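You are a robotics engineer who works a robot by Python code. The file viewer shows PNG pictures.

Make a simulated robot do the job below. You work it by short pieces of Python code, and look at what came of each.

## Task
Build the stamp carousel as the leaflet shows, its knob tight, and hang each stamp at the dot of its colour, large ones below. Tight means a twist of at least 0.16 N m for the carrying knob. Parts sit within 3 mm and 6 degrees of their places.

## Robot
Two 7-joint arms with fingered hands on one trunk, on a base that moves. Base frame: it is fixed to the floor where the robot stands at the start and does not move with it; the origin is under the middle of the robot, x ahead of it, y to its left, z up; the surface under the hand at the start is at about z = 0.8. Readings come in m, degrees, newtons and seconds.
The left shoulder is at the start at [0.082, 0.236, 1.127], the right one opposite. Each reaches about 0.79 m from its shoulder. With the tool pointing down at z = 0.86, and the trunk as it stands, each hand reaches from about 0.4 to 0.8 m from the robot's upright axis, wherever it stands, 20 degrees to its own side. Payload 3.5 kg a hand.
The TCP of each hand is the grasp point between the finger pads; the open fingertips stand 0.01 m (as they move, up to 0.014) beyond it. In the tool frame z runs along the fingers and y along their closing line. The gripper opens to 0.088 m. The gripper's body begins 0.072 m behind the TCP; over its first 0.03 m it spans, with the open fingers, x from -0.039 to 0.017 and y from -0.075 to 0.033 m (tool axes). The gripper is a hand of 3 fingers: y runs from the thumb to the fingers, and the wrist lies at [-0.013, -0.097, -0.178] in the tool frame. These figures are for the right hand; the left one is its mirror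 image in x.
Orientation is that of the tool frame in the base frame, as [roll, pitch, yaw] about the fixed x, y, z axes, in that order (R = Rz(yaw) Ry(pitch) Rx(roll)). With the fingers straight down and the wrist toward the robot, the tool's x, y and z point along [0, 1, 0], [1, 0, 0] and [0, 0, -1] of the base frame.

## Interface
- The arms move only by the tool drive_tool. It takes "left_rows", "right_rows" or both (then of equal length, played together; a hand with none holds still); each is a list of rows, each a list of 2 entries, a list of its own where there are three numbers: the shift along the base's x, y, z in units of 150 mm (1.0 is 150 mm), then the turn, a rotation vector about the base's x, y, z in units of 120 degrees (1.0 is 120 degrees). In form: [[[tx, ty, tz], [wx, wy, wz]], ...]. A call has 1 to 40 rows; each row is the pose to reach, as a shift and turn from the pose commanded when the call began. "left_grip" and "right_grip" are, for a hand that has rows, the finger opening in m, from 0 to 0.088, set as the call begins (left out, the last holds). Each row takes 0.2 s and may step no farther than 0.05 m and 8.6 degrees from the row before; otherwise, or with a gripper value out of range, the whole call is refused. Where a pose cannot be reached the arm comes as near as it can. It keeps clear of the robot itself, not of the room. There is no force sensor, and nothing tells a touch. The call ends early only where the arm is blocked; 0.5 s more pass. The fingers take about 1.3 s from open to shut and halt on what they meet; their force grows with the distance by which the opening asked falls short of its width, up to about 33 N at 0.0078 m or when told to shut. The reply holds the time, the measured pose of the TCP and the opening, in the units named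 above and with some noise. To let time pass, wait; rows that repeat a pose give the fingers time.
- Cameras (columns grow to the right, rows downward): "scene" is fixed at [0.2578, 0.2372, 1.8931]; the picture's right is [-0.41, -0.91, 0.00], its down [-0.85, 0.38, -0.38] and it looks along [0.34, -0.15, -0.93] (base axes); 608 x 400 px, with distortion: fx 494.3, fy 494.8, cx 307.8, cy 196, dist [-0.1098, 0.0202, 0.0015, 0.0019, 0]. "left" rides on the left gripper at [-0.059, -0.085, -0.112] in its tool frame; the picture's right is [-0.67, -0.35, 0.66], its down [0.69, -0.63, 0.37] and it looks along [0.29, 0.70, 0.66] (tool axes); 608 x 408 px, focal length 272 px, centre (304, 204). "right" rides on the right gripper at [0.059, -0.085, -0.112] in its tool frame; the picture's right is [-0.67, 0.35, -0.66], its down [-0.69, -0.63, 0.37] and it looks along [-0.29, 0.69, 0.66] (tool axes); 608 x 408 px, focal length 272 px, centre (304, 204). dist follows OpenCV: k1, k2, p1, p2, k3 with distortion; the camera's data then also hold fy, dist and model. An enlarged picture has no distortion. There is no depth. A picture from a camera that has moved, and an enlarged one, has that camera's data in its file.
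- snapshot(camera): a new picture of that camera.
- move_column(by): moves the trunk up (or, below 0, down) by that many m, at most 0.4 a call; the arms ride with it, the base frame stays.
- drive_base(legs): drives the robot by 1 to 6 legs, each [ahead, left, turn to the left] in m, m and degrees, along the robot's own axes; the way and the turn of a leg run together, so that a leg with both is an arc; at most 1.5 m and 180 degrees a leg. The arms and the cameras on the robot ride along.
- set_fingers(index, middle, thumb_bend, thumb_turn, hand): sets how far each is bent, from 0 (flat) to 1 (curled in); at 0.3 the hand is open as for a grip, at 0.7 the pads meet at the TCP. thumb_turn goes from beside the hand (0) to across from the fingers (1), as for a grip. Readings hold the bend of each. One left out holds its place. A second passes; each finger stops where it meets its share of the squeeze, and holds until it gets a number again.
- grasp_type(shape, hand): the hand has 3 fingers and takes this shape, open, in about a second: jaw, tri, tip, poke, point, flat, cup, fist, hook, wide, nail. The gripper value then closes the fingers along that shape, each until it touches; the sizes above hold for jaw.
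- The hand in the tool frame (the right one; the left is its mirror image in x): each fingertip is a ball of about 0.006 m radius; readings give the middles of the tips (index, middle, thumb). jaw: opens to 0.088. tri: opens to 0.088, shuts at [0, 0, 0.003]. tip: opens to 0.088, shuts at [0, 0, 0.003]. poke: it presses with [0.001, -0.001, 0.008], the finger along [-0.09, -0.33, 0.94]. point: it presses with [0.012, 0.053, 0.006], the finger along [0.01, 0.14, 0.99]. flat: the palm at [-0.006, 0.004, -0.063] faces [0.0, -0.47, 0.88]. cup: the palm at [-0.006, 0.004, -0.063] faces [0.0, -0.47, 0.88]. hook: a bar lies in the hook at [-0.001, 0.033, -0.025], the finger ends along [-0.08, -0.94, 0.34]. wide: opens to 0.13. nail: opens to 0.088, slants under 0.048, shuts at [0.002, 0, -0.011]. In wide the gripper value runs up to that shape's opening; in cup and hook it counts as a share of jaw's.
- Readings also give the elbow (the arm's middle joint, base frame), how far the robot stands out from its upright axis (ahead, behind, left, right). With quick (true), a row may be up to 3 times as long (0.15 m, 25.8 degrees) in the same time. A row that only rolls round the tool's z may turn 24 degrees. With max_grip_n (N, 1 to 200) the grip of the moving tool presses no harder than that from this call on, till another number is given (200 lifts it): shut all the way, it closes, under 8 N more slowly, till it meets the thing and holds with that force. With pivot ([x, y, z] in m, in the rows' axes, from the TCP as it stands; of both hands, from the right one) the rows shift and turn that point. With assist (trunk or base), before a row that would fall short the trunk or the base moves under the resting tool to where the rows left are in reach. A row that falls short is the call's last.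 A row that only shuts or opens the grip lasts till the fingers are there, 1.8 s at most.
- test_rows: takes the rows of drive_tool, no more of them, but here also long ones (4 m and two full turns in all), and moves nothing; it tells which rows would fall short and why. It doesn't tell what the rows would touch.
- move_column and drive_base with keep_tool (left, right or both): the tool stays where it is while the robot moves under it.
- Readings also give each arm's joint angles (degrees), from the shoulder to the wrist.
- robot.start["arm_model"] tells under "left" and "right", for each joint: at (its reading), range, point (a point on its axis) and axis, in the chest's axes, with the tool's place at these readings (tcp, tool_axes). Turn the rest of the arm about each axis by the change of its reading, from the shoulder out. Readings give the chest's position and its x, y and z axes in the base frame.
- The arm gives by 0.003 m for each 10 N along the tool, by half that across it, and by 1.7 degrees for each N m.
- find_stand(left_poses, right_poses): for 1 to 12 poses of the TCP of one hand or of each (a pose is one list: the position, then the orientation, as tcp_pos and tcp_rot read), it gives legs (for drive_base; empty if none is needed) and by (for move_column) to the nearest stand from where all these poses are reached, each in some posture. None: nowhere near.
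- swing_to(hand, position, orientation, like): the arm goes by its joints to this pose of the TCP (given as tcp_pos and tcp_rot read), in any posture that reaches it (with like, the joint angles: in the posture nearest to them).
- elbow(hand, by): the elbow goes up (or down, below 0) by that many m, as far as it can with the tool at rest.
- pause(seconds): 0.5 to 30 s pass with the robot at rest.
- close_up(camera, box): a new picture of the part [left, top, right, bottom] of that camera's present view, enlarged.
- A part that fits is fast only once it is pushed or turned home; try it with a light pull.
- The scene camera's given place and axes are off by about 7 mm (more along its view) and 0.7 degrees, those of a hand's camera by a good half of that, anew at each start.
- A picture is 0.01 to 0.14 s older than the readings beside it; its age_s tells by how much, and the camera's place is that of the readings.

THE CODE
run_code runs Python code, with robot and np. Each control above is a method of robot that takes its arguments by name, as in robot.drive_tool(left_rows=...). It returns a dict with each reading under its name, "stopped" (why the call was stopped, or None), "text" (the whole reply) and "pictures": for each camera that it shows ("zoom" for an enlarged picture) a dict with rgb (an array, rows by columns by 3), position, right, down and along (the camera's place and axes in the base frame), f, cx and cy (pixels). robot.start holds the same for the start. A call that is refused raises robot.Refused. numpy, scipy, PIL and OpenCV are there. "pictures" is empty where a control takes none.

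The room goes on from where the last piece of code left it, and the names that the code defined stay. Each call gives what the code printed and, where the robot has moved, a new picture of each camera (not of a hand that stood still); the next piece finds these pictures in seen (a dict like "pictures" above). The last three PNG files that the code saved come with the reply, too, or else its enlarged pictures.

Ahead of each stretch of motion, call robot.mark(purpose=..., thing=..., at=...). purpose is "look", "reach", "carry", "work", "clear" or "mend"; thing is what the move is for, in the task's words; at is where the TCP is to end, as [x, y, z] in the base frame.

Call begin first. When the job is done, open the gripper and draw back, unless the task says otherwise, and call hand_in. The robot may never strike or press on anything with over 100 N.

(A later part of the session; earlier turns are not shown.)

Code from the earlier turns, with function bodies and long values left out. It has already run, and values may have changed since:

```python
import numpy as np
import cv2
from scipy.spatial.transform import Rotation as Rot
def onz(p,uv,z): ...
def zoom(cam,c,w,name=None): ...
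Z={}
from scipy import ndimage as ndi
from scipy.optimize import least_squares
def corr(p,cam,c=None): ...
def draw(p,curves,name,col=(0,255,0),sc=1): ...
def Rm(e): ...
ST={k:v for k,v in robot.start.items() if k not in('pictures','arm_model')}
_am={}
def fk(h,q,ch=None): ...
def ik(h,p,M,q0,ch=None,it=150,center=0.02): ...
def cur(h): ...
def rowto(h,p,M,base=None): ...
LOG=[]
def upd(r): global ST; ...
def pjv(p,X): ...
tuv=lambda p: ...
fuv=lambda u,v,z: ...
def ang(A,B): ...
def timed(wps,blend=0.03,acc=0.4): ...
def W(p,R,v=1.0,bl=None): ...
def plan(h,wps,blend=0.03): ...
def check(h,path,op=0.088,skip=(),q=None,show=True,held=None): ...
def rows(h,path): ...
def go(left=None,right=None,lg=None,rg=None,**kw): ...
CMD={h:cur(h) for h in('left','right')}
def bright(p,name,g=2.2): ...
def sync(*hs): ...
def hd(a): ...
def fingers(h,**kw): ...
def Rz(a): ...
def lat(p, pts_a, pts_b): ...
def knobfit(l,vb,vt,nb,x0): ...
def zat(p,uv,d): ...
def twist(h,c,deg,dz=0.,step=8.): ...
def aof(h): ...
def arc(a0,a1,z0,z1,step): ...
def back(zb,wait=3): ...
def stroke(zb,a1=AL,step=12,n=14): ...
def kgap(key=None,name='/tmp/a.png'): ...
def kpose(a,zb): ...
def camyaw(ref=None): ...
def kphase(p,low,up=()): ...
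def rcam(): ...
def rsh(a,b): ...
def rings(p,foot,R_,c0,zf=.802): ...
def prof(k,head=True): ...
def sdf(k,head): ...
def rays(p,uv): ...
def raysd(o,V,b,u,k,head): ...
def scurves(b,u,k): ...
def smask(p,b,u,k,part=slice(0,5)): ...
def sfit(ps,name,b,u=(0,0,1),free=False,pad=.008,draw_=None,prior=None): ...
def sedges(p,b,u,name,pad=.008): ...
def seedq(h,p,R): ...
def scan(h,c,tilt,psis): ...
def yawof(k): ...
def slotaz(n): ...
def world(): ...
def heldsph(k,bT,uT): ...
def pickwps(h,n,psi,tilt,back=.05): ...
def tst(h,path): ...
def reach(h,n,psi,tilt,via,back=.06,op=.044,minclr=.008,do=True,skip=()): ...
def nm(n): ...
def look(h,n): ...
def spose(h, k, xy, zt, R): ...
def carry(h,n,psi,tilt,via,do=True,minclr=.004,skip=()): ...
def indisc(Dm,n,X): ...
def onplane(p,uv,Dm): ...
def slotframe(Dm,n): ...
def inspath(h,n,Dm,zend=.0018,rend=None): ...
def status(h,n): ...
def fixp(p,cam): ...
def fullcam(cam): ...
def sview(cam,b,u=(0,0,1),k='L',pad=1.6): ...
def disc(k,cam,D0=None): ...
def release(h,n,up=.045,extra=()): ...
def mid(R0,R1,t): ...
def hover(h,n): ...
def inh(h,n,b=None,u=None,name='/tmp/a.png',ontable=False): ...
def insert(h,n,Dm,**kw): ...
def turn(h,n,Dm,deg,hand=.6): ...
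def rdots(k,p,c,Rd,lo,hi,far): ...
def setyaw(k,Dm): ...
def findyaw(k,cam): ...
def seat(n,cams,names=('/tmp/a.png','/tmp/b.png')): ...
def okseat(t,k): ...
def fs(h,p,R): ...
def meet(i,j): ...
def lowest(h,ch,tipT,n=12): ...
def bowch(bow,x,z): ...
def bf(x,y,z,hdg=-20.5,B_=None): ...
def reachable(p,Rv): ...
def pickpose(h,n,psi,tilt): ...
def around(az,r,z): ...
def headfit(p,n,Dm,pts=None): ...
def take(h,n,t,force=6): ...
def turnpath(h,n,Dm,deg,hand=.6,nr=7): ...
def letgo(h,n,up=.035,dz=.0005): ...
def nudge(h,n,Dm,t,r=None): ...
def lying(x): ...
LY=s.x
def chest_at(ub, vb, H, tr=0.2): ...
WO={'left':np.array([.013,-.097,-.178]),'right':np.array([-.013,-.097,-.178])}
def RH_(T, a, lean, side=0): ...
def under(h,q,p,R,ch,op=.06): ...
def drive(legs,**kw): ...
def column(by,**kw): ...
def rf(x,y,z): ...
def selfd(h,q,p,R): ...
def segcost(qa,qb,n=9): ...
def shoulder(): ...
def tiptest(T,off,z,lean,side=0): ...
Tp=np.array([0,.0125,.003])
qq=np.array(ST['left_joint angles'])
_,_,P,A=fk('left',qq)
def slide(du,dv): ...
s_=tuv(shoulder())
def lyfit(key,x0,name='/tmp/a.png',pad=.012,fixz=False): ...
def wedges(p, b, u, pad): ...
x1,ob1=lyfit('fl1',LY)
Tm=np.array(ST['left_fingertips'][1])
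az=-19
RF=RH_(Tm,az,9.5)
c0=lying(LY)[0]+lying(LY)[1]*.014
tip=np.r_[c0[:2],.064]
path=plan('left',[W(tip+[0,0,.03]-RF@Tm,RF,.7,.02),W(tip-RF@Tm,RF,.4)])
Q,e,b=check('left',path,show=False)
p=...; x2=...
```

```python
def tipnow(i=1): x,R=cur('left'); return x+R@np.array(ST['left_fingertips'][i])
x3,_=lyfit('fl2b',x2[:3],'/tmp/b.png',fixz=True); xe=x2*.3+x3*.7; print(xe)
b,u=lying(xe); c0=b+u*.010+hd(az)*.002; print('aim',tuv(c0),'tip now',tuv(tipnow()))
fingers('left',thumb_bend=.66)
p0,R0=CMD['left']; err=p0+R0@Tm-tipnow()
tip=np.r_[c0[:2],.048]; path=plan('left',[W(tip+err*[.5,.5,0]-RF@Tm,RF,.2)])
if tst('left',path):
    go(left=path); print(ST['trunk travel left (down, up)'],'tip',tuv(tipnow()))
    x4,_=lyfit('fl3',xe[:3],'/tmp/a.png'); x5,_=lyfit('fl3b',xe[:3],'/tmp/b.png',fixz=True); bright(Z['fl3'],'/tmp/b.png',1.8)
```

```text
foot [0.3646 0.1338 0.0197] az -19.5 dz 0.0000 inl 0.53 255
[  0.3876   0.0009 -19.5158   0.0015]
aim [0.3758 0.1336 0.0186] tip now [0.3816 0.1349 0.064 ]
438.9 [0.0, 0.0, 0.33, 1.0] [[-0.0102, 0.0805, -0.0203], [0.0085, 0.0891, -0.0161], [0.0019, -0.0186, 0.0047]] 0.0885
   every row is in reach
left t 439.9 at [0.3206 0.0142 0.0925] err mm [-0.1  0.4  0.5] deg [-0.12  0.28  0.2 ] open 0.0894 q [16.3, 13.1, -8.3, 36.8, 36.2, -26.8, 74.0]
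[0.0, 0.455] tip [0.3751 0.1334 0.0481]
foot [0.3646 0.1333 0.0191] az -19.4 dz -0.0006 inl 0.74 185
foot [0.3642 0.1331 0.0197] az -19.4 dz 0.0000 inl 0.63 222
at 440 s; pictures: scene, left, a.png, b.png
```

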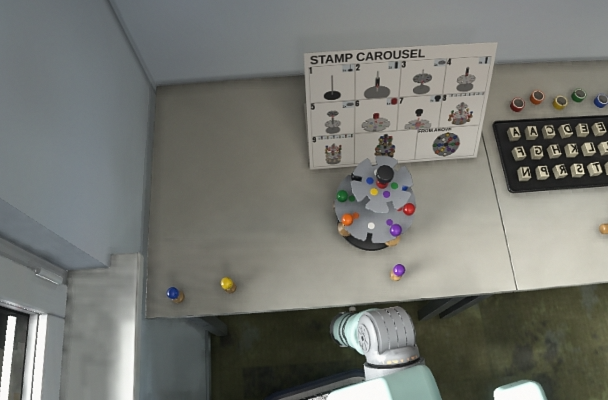

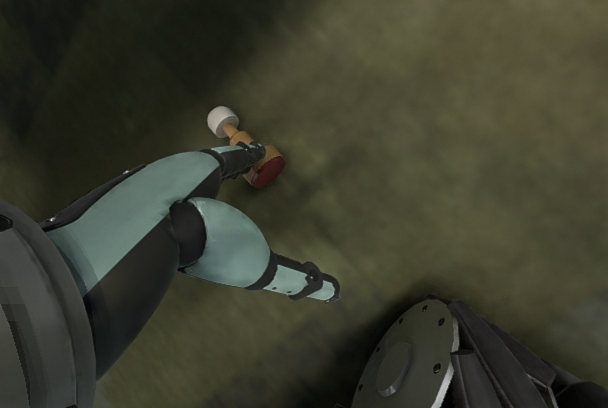

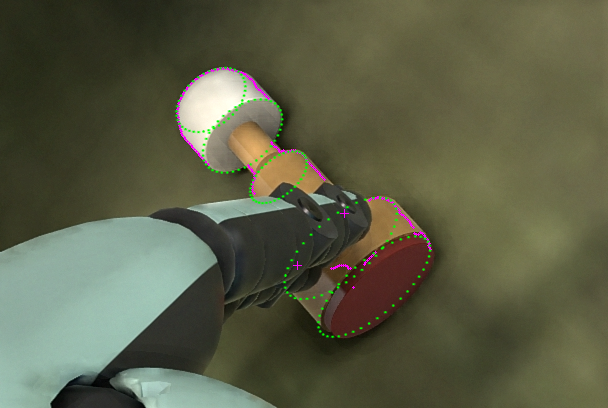

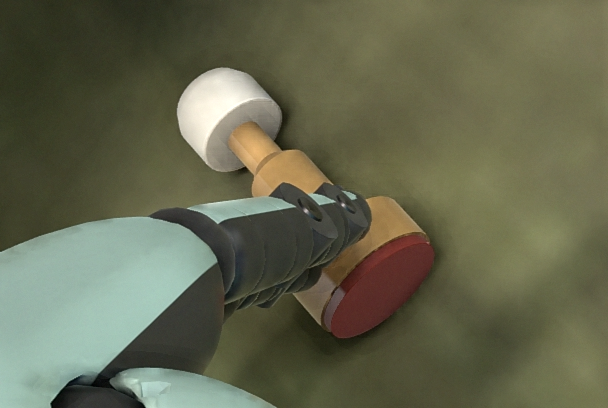

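```python
def flview(key,name):
    Z[key]=fixp(zoom('left',(250,152),130),'left'); q=dict(Z[key]); q['rgb']=(255*np.clip(q['rgb']/255*1.8,0,1)).astype(np.uint8)
    draw(q,scurves(*lying(x5),'L')+[tipnow()[None]],name); print('tip',np.round(tuv(tipnow()),4),ST['left_fingertips'][1],ST['trunk travel left (down, up)'])
p0,R0=CMD['left']; go(left=plan('left',[W(p0+[0,0,-.007],R0,.08)])); flview('fl4','/tmp/a.png')
```

```text
left t 441.1 at [0.3203 0.0144 0.0856] err mm [-0.4  0.6  0.6] deg [-0.19  0.09  0.1 ] open 0.0897 q [19.7, 12.7, -9.5, 29.4, 39.9, -22.4, 69.2]
tip [0.3751 0.134  0.043 ] [0.0091, 0.0883, -0.0174] [0.0, 0.455]
at 441 s; pictures: scene, left, a.png
```

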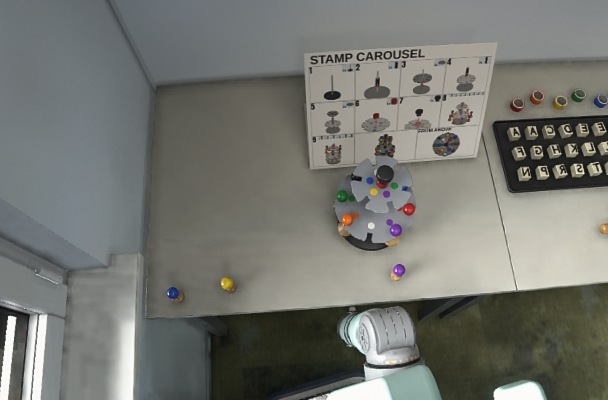

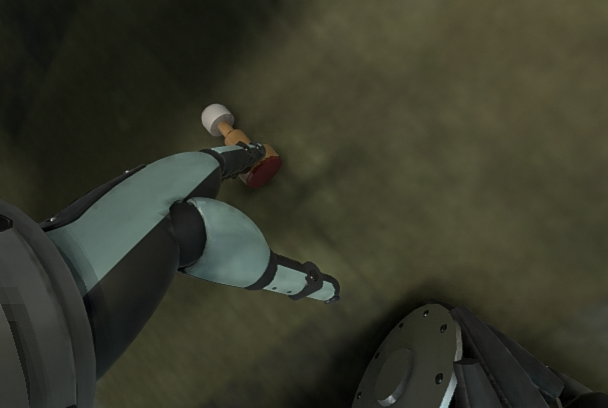

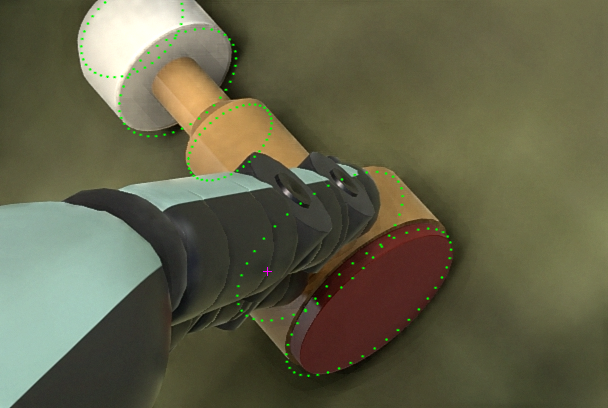

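```python
p0,R0=CMD['left']; path=plan('left',[W(p0+[0,0,-.002],R0,.08)])
if tst('left',path): go(left=path); flview('fl5','/tmp/a.png')
```

```text
every row is in reach
left t 442.0 at [0.3242 0.0147 0.0818] err mm [ 3.5  0.9 -1.2] deg [-0.69 -2.27  0.35] open 0.0895 q [21.6, 11.9, -9.3, 25.2, 34.2, -19.3, 72.9]
tip [0.3771 0.1393 0.0412] [0.0123, 0.0867, -0.0143] [0.0, 0.455]
at 442 s; pictures: scene, left, a.png
```

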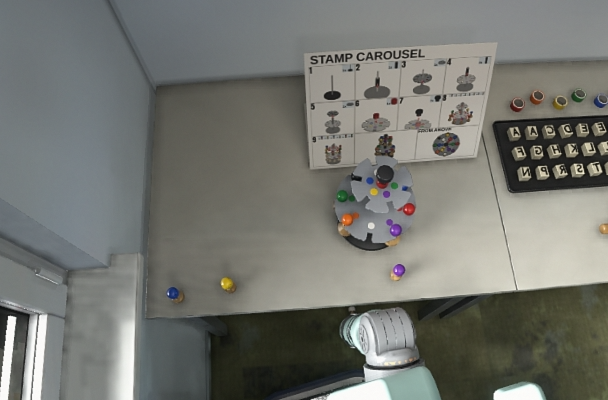

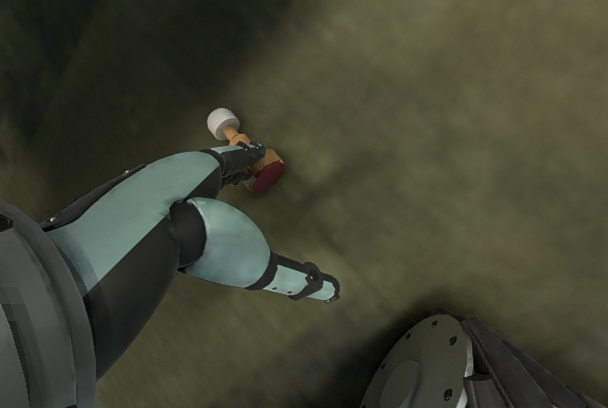

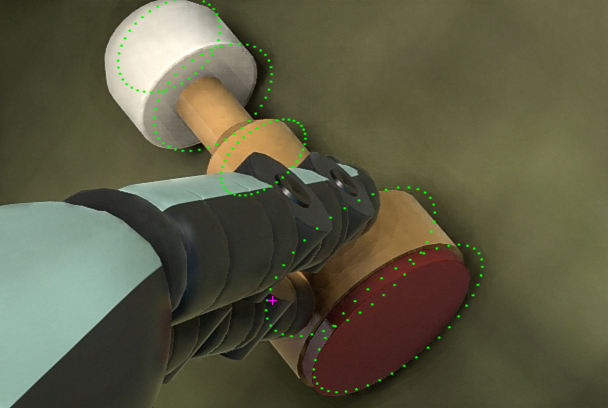

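```python
p0,R0=CMD['left']; go(left=plan('left',[W(p0+[0,0,.007],R0,.1)]))
x5,_=lyfit('fl6',x5[:3],'/tmp/a.png',fixz=True); x6,_=lyfit('fl6b',x5[:3],'/tmp/b.png'); print('tip',tuv(tipnow()),ST['left_fingertips'])
sh=shoulder(); b,u=lying(x5); az=x5[2]; c0=b+u*.016+hd(az)*.002
for run,l1,z1 in((.06,3,.037),(.07,0,.038),(.08,-3,.04),(.09,-6,.045),(.1,-10,.05)):
    path=[]
    for s_ in(0,.4,1):
        R=RH_(Tm,az,9.5+(l1-9.5)*s_); path.append((np.r_[c0[:2],np.interp(s_,[0,.4,1],[.040,.037,z1])]+hd(az)*(.006-run*s_)-R@Tm,R))
    print(run,l1,end=''); tst('left',path)
```

```text
left t 443.2 at [0.3215 0.0145 0.0907] err mm [0.8 0.7 0.7] deg [-0.    0.03 -0.1 ] open 0.0882 q [17.1, 13.0, -8.5, 35.0, 36.2, -25.9, 73.5]
foot [0.3642 0.1331 0.0197] az -19.4 dz 0.0000 inl nan 0
foot [0.3642 0.1331 0.0197] az -19.4 dz 0.0000 inl nan 0
tip [0.3762 0.1347 0.0462] [[-0.0103, 0.081, -0.02], [0.0094, 0.0895, -0.0158], [0.002, -0.0189, 0.005]]
0.06 3   every row is in reach
0.07 0   left hand would fall short: row 3 (row 3: the arm would meet the robot's body; short by 0.005 m and 1.0 degrees; no clear posture reaches the last pose from here; with assist the robot looks for a place from which the rows are in reach)
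0.08 -3   left hand would fall short: row 3 (row 3: the arm would meet the robot's body; short by 0.012 m and 2.0 degrees; no clear posture reaches the last pose from here; with assist the robot looks for a place from which the rows are in reach)
0.09 -6   left hand would fall short: row 3 (row 3: the arm would meet the robot's body; short by 0.019 m and 4.0 degrees; no clear posture reaches the last pose from here; with assist the robot looks for a place from which the rows are in reach)
0.1 -10   left hand would fall short: row 3 (row 3: the arm would meet the robot's body; short by 0.026 m and 6.0 degrees; no clear posture reaches the last pose from here; with assist the robot looks for a place from which the rows are in reach)
at 444 s; pictures: scene, left, a.png, b.png
```

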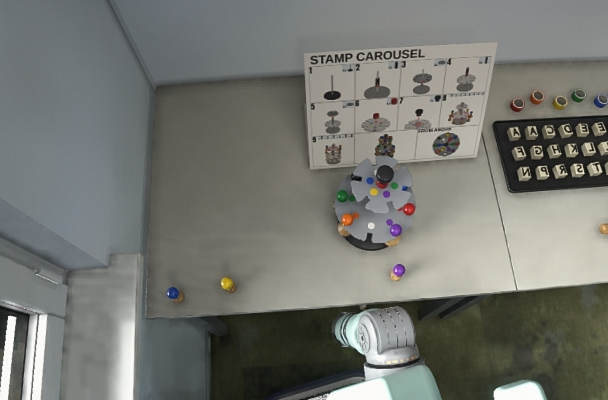

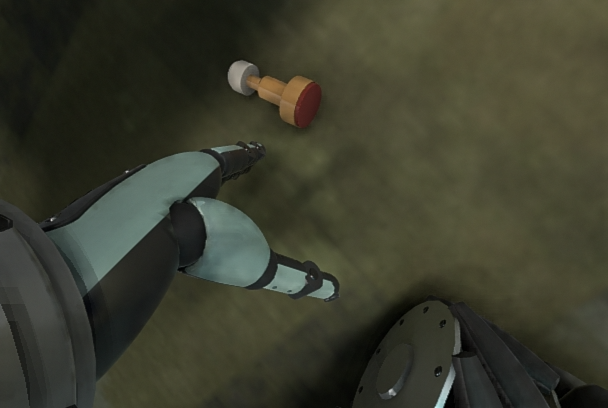

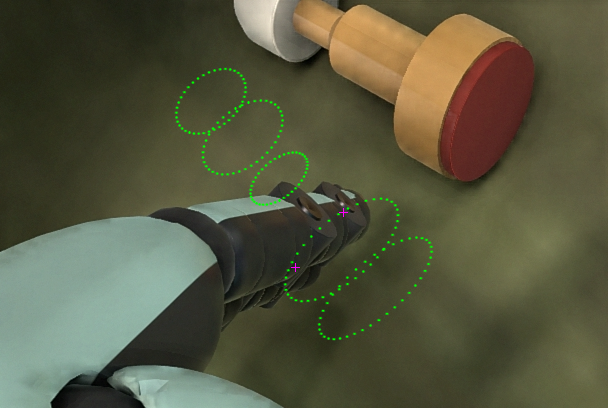

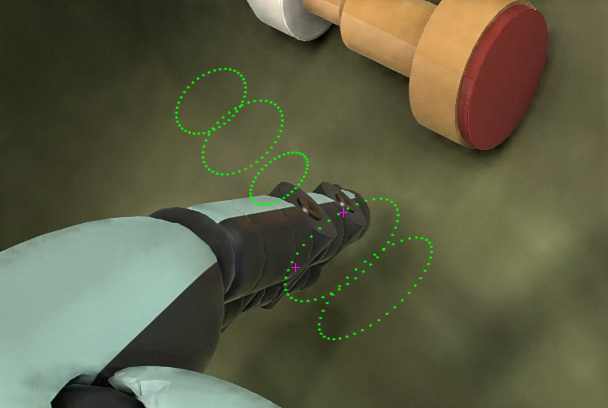

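```python
import inspect
r=robot.pause(seconds=4)
print(r['text'][:1500])
s=robot.snapshot(camera='left')
from PIL import Image
Image.fromarray(s['pictures']['left']['rgb']).resize((1216,816)).save('l.png')
```

```text
t: 447.8
left_tcp_pos: [0.3214, 0.0149, 0.0906]
left_tcp_rot: [-140.5, -1.0, 70.7]
left_opening: 0.089
left_shape: fingers
left_bend: [0.0, 0.0, 0.32, 1.0]
left_fingertips: [[-0.0103, 0.081, -0.02], [0.0094, 0.0895, -0.0158], [0.0004, -0.0199, 0.0045]]
left_joint angles: [17.2, 12.9, -8.5, 34.9, 36.4, -25.8, 73.4]
left_elbow: [0.3513, 0.086, 0.5661]
right_tcp_pos: [-0.0857, -0.2779, 0.9882]
right_tcp_rot: [180.0, -34.9, 2.6]
right_opening: 0.0393
right_shape: jaw
right_bend: [0.52, 0.52, 0.52, 1.0]
right_fingertips: [[0.0049, 0.0245, 0.0032], [-0.0088, 0.026, 0.0026], [-0.0007, -0.0264, 0.0032]]
right_joint angles: [142.4, 83.8, -67.6, 113.0, -93.6, 76.1, -129.9]
right_elbow: [-0.42, -0.0335, 1.0143]
trunk travel left (down, up): [0.0, 0.455]
robot x, y, heading: [0.0762, 0.2527, -98.0]
stands out: [0.608, 0.252, 0.366, 0.513]
chest position: [0.056, 0.1257, 0.8833]
chest axes: [[-0.1197, -0.8479, -0.5164], [0.9902, -0.1399, 0.0001], [-0.0724, -0.5113, 0.8563]]
at 448 s; pictures: scene, l.png
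```

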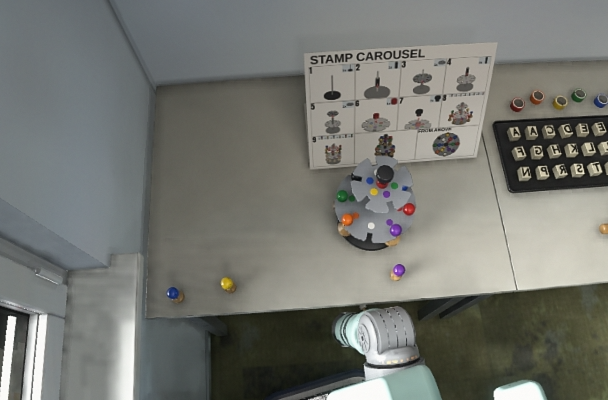

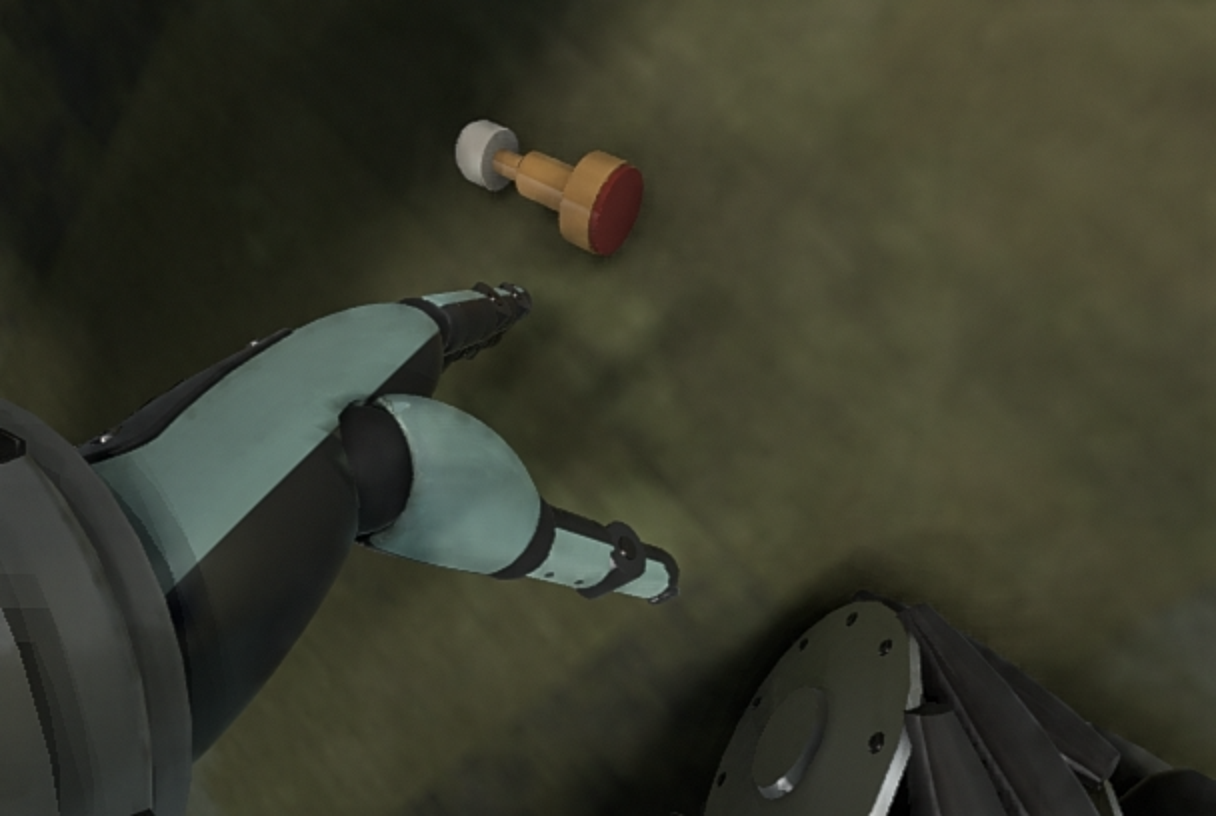

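```python
p=fixp(s['pictures']['left'],'left')
f=onz(p,(308,104),.0197); h=onz(p,(242,77),.0125)
print(f,h,tuv(f),tuv(h),np.linalg.norm(f-h))
a0=np.degrees(np.arctan2(*(h-f)[1::-1]))
x6,_=lyfit('fl6',np.r_[f[:2],a0,0],'a.png',fixz=True)
print(x6, tuv(shoulder('left')) if True else None)
```

```text
[ 0.3808 -0.0637  0.0197] [ 0.4469 -0.0631  0.0125] [0.3796 0.0704 0.0197] [0.4416 0.0935 0.0125] 0.06657543500875321
foot [0.3769 0.0707 0.0197] az -0.7 dz 0.0000 inl 0.55 322
Traceback (most recent call last):
  File "code249", line 7, in <module>
    print(x6, tuv(shoulder('left')) if True else None)
                  ~~~~~~~~^^^^^^^^
TypeError: shoulder() takes 0 positional arguments but 1 was given
at 448 s; pictures: a.png
```

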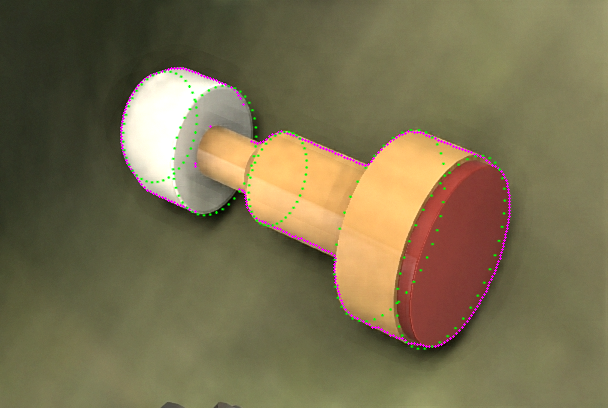

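```python
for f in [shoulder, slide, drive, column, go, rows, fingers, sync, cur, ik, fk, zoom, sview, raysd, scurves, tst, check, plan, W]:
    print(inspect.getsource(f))
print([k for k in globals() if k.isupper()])
x,R=cur('left'); w=x+R@WO['left']; print('wrist',tuv(w),'elbow',tuv(np.array(ST['left_elbow'])),'sh',tuv(shoulder()[0]) if isinstance(shoulder(),tuple) else tuv(shoulder()))
print(robot.start['arm_model']['left'])
z=zoom('scene',(365,322),50); Image.fromarray(z['rgb']).save('z.png')
```

```text
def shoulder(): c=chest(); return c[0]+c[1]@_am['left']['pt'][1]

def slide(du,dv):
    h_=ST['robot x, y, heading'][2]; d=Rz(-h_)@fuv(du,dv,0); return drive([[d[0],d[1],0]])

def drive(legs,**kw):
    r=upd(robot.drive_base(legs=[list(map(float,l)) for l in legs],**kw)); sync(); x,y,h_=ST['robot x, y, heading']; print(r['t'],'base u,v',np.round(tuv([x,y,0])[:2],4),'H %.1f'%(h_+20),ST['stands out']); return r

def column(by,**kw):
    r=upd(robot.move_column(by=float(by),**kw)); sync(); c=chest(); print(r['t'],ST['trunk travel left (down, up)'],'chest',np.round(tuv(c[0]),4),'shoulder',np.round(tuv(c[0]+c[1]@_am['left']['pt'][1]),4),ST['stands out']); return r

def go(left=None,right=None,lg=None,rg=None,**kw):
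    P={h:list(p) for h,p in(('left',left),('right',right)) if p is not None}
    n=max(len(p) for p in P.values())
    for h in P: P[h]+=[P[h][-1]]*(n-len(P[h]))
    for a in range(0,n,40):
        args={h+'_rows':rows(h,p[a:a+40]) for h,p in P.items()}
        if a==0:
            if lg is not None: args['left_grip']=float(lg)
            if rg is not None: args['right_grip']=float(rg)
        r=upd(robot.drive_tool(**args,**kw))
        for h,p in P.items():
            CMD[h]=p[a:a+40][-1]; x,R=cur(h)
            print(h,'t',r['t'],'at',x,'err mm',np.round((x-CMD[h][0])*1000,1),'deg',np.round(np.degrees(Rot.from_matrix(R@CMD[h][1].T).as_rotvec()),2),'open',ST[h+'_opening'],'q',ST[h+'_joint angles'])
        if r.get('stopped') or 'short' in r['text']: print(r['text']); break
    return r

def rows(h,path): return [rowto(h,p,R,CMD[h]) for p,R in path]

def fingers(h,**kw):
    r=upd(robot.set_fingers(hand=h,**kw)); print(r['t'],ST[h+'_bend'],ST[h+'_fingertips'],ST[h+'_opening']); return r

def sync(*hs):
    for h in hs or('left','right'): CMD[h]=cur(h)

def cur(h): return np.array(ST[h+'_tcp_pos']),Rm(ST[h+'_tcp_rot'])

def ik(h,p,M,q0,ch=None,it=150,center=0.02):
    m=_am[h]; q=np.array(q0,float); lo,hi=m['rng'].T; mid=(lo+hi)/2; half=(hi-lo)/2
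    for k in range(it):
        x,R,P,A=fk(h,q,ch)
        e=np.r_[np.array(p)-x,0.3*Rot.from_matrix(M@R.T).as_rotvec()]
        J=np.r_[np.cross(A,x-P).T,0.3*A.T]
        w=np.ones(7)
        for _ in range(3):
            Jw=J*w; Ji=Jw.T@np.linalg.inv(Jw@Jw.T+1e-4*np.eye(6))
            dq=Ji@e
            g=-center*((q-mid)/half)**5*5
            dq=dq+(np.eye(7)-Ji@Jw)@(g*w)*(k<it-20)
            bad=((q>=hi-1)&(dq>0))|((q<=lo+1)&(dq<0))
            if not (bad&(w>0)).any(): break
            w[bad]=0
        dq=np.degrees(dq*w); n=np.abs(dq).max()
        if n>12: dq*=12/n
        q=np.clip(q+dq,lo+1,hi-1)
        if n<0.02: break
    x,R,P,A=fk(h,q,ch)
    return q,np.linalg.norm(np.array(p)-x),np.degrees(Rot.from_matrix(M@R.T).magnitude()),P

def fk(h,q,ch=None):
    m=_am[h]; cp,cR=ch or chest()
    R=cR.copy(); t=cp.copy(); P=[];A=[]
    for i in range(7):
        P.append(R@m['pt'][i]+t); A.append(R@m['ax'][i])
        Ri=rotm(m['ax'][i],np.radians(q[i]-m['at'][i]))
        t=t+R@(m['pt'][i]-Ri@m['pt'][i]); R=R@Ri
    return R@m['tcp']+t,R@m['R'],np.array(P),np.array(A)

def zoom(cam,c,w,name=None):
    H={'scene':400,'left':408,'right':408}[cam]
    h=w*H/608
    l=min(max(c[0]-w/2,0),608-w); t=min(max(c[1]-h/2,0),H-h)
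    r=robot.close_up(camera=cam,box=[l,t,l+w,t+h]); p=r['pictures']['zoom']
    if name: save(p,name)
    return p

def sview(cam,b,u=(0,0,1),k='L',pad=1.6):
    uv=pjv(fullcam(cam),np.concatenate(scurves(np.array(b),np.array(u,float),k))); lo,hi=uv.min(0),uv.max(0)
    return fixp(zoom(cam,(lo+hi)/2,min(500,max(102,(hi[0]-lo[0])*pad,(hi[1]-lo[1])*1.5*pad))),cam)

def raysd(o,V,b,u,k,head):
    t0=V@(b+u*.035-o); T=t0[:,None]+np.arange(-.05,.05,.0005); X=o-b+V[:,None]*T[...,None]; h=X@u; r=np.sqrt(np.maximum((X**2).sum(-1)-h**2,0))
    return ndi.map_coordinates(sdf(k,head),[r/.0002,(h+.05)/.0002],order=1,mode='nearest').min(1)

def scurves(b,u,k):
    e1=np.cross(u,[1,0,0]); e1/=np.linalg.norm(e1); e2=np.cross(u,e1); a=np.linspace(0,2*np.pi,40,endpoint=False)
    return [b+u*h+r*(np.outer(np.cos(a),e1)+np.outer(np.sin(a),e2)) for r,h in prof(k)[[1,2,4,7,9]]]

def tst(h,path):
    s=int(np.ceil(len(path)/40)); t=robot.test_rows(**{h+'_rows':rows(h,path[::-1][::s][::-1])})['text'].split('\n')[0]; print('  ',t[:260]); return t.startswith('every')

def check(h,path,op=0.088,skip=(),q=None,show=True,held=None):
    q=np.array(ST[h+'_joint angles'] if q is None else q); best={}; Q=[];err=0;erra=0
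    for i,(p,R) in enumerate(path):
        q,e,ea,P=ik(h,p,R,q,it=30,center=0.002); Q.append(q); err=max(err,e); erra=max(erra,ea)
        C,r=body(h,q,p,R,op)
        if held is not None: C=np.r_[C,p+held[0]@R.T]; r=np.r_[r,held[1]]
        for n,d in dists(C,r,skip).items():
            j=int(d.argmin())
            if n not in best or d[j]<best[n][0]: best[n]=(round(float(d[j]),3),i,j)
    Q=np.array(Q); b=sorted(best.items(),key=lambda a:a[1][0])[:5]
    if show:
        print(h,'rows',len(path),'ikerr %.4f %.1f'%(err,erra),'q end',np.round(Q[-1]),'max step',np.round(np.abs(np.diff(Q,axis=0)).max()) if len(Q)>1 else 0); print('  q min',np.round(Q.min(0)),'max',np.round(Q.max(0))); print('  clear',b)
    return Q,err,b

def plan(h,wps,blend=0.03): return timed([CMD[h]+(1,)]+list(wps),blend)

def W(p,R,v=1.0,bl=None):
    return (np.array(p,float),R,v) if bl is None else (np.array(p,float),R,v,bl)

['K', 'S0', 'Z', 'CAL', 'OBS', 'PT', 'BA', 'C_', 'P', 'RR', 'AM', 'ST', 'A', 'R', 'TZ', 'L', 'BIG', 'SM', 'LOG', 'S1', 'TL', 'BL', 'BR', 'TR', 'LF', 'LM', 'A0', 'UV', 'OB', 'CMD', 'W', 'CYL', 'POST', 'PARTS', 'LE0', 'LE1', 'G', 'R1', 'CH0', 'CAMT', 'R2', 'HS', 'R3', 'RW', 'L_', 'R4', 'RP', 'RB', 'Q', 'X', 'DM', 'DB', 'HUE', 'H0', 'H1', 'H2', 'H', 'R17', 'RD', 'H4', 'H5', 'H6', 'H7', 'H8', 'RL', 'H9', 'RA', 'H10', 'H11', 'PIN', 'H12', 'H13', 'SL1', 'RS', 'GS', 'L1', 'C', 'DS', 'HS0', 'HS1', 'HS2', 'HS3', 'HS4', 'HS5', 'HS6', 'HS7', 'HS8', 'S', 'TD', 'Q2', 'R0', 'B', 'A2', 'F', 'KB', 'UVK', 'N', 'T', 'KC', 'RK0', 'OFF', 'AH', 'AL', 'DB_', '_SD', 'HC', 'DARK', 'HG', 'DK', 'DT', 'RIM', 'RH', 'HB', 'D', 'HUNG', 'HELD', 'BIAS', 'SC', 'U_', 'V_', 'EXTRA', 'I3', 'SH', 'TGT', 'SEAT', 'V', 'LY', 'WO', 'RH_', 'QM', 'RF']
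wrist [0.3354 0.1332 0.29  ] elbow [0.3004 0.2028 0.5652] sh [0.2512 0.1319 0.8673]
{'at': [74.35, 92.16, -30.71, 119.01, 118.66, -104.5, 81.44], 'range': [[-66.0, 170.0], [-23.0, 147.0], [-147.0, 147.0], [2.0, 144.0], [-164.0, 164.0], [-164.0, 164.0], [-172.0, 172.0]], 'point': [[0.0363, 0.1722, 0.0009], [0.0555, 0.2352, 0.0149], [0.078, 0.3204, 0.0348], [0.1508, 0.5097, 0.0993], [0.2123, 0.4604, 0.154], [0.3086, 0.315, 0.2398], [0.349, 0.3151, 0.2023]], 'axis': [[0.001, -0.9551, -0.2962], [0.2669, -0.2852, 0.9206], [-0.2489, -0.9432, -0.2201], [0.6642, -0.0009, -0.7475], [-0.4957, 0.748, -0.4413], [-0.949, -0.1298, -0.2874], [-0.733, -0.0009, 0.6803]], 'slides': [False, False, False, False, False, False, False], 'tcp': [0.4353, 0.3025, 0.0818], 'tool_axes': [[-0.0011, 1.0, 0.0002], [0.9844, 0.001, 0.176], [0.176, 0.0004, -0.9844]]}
at 448 s; pictures: z.png
```

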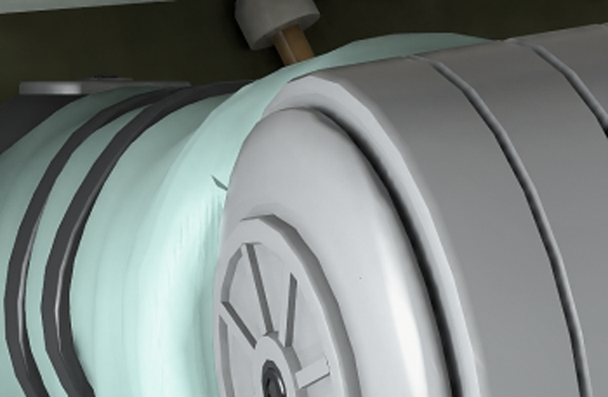

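```python
z=fixp(zoom('scene',(370,325),130),'scene')
q=np.array(ST['left_joint angles']); x_,R_,P_,A_=fk('left',q)
print(np.round([tuv(p) for p in P_],4)); print(np.round([tuv(a) for a in A_],3))
edge=np.array([fuv(.327,v,.8) for v in np.linspace(0,.35,30)])
edge2=np.array([fuv(.327,v,.775) for v in np.linspace(0,.35,30)])
axis=np.array([P_[1]+(P_[3]-P_[1])*t for t in np.linspace(0,1,11)])
draw(z,[edge,edge2,axis],'z.png')
print(prof('L'))
```

```text
[[0.1847 0.142  0.8652]
 [0.2514 0.1505 0.8629]
 [0.266  0.1746 0.7771]
 [0.299  0.203  0.5688]
 [0.3129 0.1997 0.4739]
 [0.335  0.1349 0.292 ]
 [0.3327 0.1359 0.2369]]
[[-0.966 -0.049 -0.254]
 [ 0.115 -0.961 -0.25 ]
 [-0.161 -0.266  0.95 ]
 [-0.986  0.074 -0.146]
 [-0.114  0.333  0.936]
 [-0.807 -0.262  0.53 ]
 [ 0.041 -0.017  0.999]]
[[0.     0.002 ]
 [0.018  0.002 ]
 [0.018  0.016 ]
 [0.009  0.0208]
 [0.009  0.0436]
 [0.0044 0.047 ]
 [0.0044 0.0597]
 [0.0125 0.0597]
 [0.0123 0.064 ]
 [0.0108 0.0745]
 [0.007  0.0772]
 [0.     0.078 ]]
at 448 s; pictures: z.png
```

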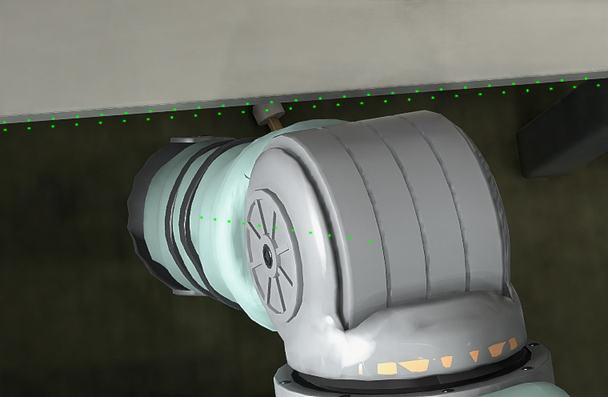

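```python
print(type(LOG),len(LOG)); print(LOG[-1].keys() if isinstance(LOG[-1],dict) else LOG[-1])
last=None
for l in LOG:
    if isinstance(l,dict) and 'robot x, y, heading' in l:
        b=l['robot x, y, heading']
        if last is None or np.abs(np.array(b)-last).max()>.002: print(l['t'],np.round(tuv([b[0],b[1],0])[:2],4),b[2]+20); last=np.array(b)
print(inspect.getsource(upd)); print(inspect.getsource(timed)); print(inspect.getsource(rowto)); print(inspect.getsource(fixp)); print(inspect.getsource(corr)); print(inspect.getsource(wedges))
print(az, sh, Tm, Tp)
```

```text
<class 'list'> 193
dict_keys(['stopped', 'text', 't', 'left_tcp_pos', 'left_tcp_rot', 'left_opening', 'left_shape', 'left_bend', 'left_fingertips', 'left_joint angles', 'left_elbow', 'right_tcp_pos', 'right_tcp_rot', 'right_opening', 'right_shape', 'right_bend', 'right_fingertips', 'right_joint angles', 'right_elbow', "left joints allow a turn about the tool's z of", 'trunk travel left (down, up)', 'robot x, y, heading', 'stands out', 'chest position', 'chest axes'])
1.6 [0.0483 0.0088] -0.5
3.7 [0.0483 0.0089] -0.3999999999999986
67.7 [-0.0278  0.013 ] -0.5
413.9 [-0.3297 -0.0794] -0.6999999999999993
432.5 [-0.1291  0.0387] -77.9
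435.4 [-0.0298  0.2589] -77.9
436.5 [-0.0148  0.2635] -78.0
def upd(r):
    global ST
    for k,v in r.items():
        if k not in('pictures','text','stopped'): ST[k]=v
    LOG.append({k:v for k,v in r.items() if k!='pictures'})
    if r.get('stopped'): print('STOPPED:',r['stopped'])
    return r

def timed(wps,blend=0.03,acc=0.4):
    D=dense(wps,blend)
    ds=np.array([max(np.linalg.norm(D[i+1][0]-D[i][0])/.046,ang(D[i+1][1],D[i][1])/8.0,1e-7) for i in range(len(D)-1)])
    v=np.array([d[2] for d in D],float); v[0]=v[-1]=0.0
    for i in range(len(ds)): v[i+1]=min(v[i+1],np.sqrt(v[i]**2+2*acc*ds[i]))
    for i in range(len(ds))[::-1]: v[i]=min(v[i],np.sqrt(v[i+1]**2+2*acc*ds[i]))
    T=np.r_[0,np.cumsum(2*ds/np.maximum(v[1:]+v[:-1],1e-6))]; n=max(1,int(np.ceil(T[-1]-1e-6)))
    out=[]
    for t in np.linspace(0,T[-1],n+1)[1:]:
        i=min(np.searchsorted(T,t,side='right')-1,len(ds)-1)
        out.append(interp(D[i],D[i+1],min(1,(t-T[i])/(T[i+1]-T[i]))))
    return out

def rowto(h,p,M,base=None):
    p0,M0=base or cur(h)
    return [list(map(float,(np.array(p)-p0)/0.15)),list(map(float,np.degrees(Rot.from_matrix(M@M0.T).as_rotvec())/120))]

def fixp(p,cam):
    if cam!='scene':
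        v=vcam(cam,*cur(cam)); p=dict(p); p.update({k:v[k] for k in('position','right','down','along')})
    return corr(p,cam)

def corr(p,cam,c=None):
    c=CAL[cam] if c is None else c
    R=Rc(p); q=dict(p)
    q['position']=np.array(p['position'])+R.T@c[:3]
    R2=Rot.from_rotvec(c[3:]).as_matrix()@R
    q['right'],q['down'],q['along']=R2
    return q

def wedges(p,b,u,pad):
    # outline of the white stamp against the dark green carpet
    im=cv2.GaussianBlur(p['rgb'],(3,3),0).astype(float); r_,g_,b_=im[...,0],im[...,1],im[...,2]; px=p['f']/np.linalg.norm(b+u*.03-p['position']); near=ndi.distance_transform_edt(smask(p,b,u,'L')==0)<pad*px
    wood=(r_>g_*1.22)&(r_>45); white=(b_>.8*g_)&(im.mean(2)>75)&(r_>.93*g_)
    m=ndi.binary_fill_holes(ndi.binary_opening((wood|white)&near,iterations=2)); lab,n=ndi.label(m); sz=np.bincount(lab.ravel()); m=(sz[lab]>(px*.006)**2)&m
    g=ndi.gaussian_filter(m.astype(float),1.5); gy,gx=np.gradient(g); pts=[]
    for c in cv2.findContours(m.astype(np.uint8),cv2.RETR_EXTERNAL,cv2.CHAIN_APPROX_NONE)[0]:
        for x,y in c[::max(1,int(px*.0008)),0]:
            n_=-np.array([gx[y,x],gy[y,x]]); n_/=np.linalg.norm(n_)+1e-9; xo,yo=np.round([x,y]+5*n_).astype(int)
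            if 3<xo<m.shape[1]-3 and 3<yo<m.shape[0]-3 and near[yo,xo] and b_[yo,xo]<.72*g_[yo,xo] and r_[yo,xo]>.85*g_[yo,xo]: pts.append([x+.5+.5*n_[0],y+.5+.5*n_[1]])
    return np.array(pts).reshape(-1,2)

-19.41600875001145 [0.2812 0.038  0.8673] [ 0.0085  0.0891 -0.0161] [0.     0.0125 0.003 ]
at 448 s; pictures: none, as the robot has not moved
```

```python
robot.mark(purpose='mend',thing='large white stamp',at=[float(a) for a in cur('left')[0]+fuv(.001,-.06,0)])
r=slide(.001,-.06)
print(np.round(tuv(shoulder()),4),np.round(tuv(tipnow()),4))
x7,_=lyfit('fl7',x6,'a.png',fixz=True)
```

```text
449.3 base u,v [-0.0172  0.2039] H -78.2 [0.607, 0.262, 0.366, 0.513]
[0.2494 0.0702 0.8672] [0.3768 0.0737 0.0458]
foot [0.3774 0.0714 0.0197] az -0.9 dz 0.0000 inl 0.86 131
at 449 s; pictures: scene, right, left, a.png
```

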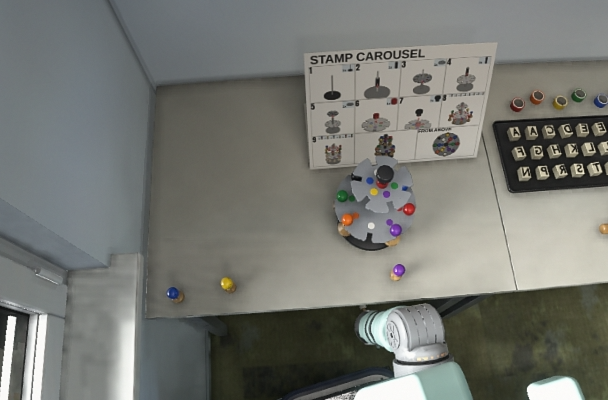

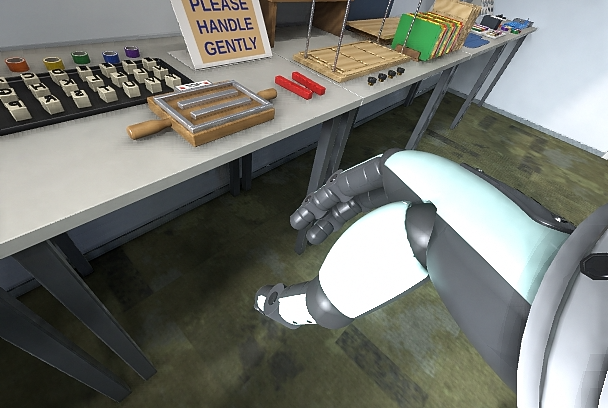

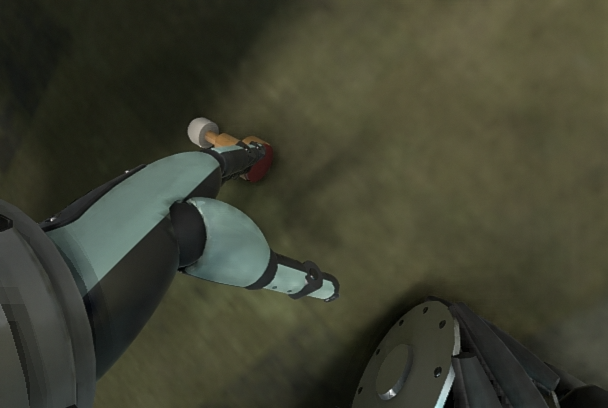

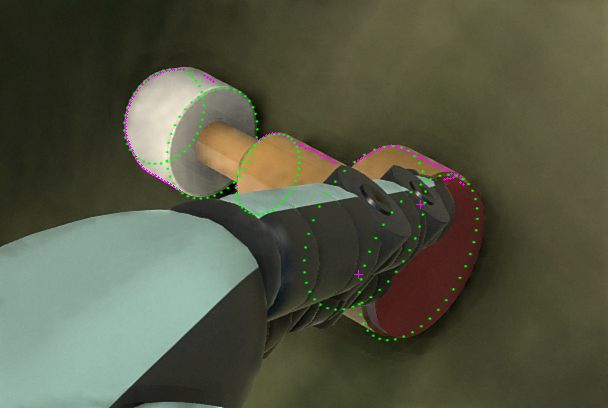

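```python
for l in LOG[-14:]:
    x=np.array(l['left_tcp_pos']); R=Rm(l['left_tcp_rot']); print(l['t'],np.round(tuv(x+R@np.array(l['left_fingertips'][1])),4),l['left_fingertips'][1],l['left_joint angles'],l['chest position'],l['trunk travel left (down, up)'])
z=fixp(zoom('scene',(400,318),110),'scene'); draw(z,[edge,edge2],'z.png')
azs=-0.8; e_=hd(azs); O=np.r_[(x6[:2]+x7[:2])/2,0]
sh=shoulder(); x,R=cur('left')
for rot in (0,19):
  for xx,zz in ((.0245,.041),(.0245,.040),(.0245,.039),(.0245,.038),(.0245,.036)):
    tip=O+e_*xx+[0,0,zz]; d=tip-sh; lean=np.degrees(np.arctan2(np.linalg.norm(d[:2]),-d[2])); a=np.degrees(np.arctan2(d[1],d[0]))
    Rn=RH_(Tm,a,lean); Rn=Rot.from_rotvec(-d/np.linalg.norm(d)*np.radians(rot-(a+19.4))).as_matrix()@Rn
    path=[(tip+[0,0,.006]-Rn@Tm,Rn),(tip-Rn@Tm,Rn)]
    print(rot,zz,'a %.1f lean %.1f dist %.4f'%(a,lean,np.linalg.norm(d)),ang(R,Rn),robot.test_rows(left_rows=rows('left',path))['text'].split('\n')[0][:150])
```

```text
422.8 [-0.0675  0.2574  0.1934] [0.0092, 0.0843, -0.0108] [-5.9, 3.2, 7.8, 94.7, 26.3, -71.2, 40.3] [-0.2176, -0.0048, 0.8845] [0.0, 0.454]
425.7 [-0.1195  0.2628  0.1499] [0.0085, 0.0891, -0.0161] [-5.0, 11.5, -4.0, 83.5, 27.5, -56.2, 92.9] [-0.2177, -0.0042, 0.8845] [0.0, 0.454]
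426.9 [-0.1196  0.2628  0.1498] [0.0085, 0.0891, -0.0161] [-5.1, 11.5, -4.0, 83.5, 27.4, -56.2, 92.9] [-0.2176, -0.0042, 0.8845] [0.0, 0.454]
432.5 [ 0.2491 -0.0932  0.1498] [0.0085, 0.0891, -0.0161] [-5.1, 11.5, -4.0, 83.5, 27.4, -56.2, 92.9] [-0.1265, -0.0468, 0.8833] [0.0, 0.455]
433.2 [ 0.2491 -0.0933  0.1498] [0.0085, 0.0891, -0.0161] [-5.1, 11.5, -4.0, 83.5, 27.4, -56.2, 92.9] [-0.1265, -0.0468, 0.8833] [0.0, 0.455]
435.4 [0.3474 0.1289 0.1502] [0.0085, 0.0891, -0.0161] [-5.1, 11.5, -4.0, 83.5, 27.4, -56.2, 92.9] [0.0415, 0.1308, 0.8835] [0.0, 0.454]
436.5 [0.3615 0.1279 0.1499] [0.0085, 0.0891, -0.0161] [-5.1, 11.5, -4.0, 83.5, 27.4, -56.2, 92.9] [0.0556, 0.1257, 0.884] [0.0, 0.455]
437.9 [0.3816 0.1349 0.064 ] [0.0085, 0.0891, -0.0161] [11.4, 14.1, -6.8, 47.0, 34.3, -33.0, 78.4] [0.0552, 0.1257, 0.884] [0.0, 0.455]
438.9 [0.3816 0.1346 0.064 ] [0.0085, 0.0891, -0.0161] [11.4, 14.0, -6.8, 47.1, 34.1, -33.1, 78.6] [0.0552, 0.1257, 0.884] [0.0, 0.455]
439.9 [0.3751 0.1334 0.0481] [0.0085, 0.0891, -0.0161] [16.3, 13.1, -8.3, 36.8, 36.2, -26.8, 74.0] [0.0552, 0.1256, 0.8839] [0.0, 0.455]
441.1 [0.3751 0.134  0.043 ] [0.0091, 0.0883, -0.0174] [19.7, 12.7, -9.5, 29.4, 39.9, -22.4, 69.2] [0.0559, 0.125, 0.8826] [0.0, 0.455]
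442.0 [0.3771 0.1393 0.0412] [0.0123, 0.0867, -0.0143] [21.6, 11.9, -9.3, 25.2, 34.2, -19.3, 72.9] [0.0526, 0.1273, 0.8829] [0.0, 0.455]
443.2 [0.3762 0.1347 0.0462] [0.0094, 0.0895, -0.0158] [17.1, 13.0, -8.5, 35.0, 36.2, -25.9, 73.5] [0.056, 0.1256, 0.8832] [0.0, 0.455]
449.3 [0.3768 0.0737 0.0458] [0.0094, 0.0895, -0.0158] [17.5, 12.9, -8.6, 34.4, 36.6, -25.5, 73.2] [0.0334, 0.0687, 0.883] [0.0, 0.454]
0 0.041 a -16.6 lean 10.4 dist 0.8399 1.0239213768701456 every row is in reach
0 0.04 a -16.6 lean 10.4 dist 0.8408 1.013170110700998 every row is in reach
0 0.039 a -16.6 lean 10.3 dist 0.8418 1.00247848436022 every row is in reach
0 0.038 a -16.6 lean 10.3 dist 0.8428 0.9918472801693847 every row is in reach
0 0.036 a -16.6 lean 10.3 dist 0.8448 0.970769421949006 every row is in reach
19 0.041 a -16.6 lean 10.4 dist 0.8399 18.788958965578875 every row is in reach
19 0.04 a -16.6 lean 10.4 dist 0.8408 18.78842787488459 every row is in reach
19 0.039 a -16.6 lean 10.3 dist 0.8418 18.787905911355228 every row is in reach
19 0.038 a -16.6 lean 10.3 dist 0.8428 18.787393016150855 every row is in reach
19 0.036 a -16.6 lean 10.3 dist 0.8448 18.786394197273538 every row is in reach
at 449 s; pictures: scene, z.png
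```

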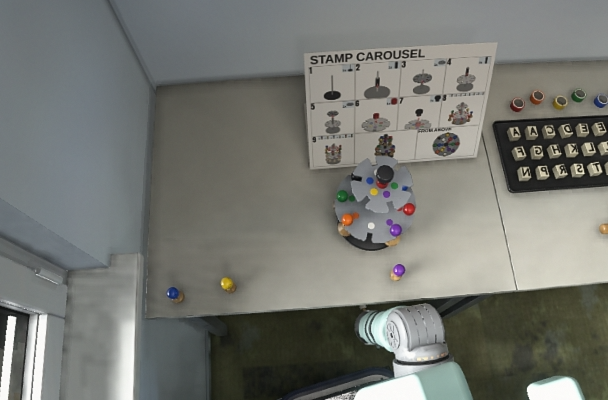

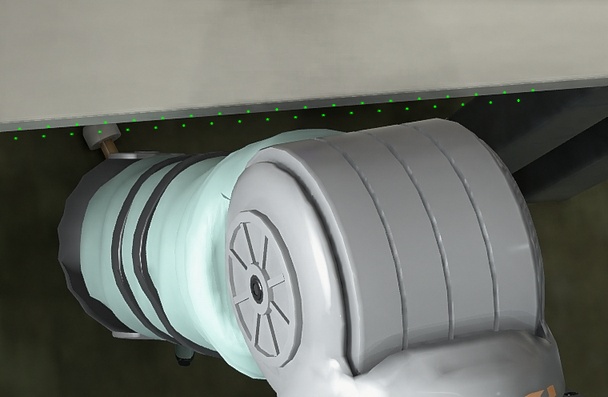

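```python
r=slide(.005,0)
print(np.round(tuv(shoulder()),4),np.round(tuv(tipnow()),4))
z=fixp(zoom('scene',(400,318),110),'scene'); draw(z,[edge,edge2],'z.png')
x8,_=lyfit('fl8',x7,'a.png',fixz=True)
# true kinematic limit from the arm model
from scipy.optimize import minimize
def lowest(T,xy,q0):
    lo,hi=_am['left']['rng'].T
    def tip(q): x,R,_,_=fk('left',q); return x+R@T
    s=minimize(lambda q:tip(q)[2]*1000,q0,constraints=[dict(type='eq',fun=lambda q:(tip(q)[:2]-xy)*1000)],bounds=list(zip(lo+1,hi-1)),method='SLSQP',options=dict(maxiter=300)); return s.fun/1000,s.x
qn=np.array(ST['left_joint angles']); x_,R_,_,_=fk('left',qn); print('model-reading',np.round(x_+R_@Tm-(cur('left')[0]+cur('left')[1]@Tm),4))
for xx in (.0245,.018,0,-.02): print(xx,lowest(Tm,(O+e_*xx)[:2],qn))
```

```text
450.2 base u,v [-0.0099  0.2007] H -78.3 [0.608, 0.262, 0.366, 0.514]
[0.2561 0.0717 0.8688] [0.3804 0.0741 0.0454]
foot [0.3753 0.0716 0.0197] az -0.9 dz -0.0000 inl 0.78 69
model-reading [ 0.0002 -0.0003  0.0039]
0.0245 (np.float64(0.03984390697945849), array([ 27.851 ,  12.9814,  -7.9927,  10.901 ,  70.6316, -15.1456,  34.7147]))
0.018 (np.float64(0.0388165031570621), array([ 27.9726,  12.5536,  -8.0659,  10.9007,  70.634 , -15.1456,  34.7159]))
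0 (np.float64(0.03624383153846952), array([ 28.3132,  11.4058,  -8.6322,  10.9012,  70.4759, -15.1697,  34.6784]))
-0.02 (np.float64(0.03385154088201454), array([ 28.6935,  10.1355,  -9.2702,  10.9004,  70.7018, -15.1414,  34.7188]))
at 450 s; pictures: scene, right, left, z.png, a.png
```

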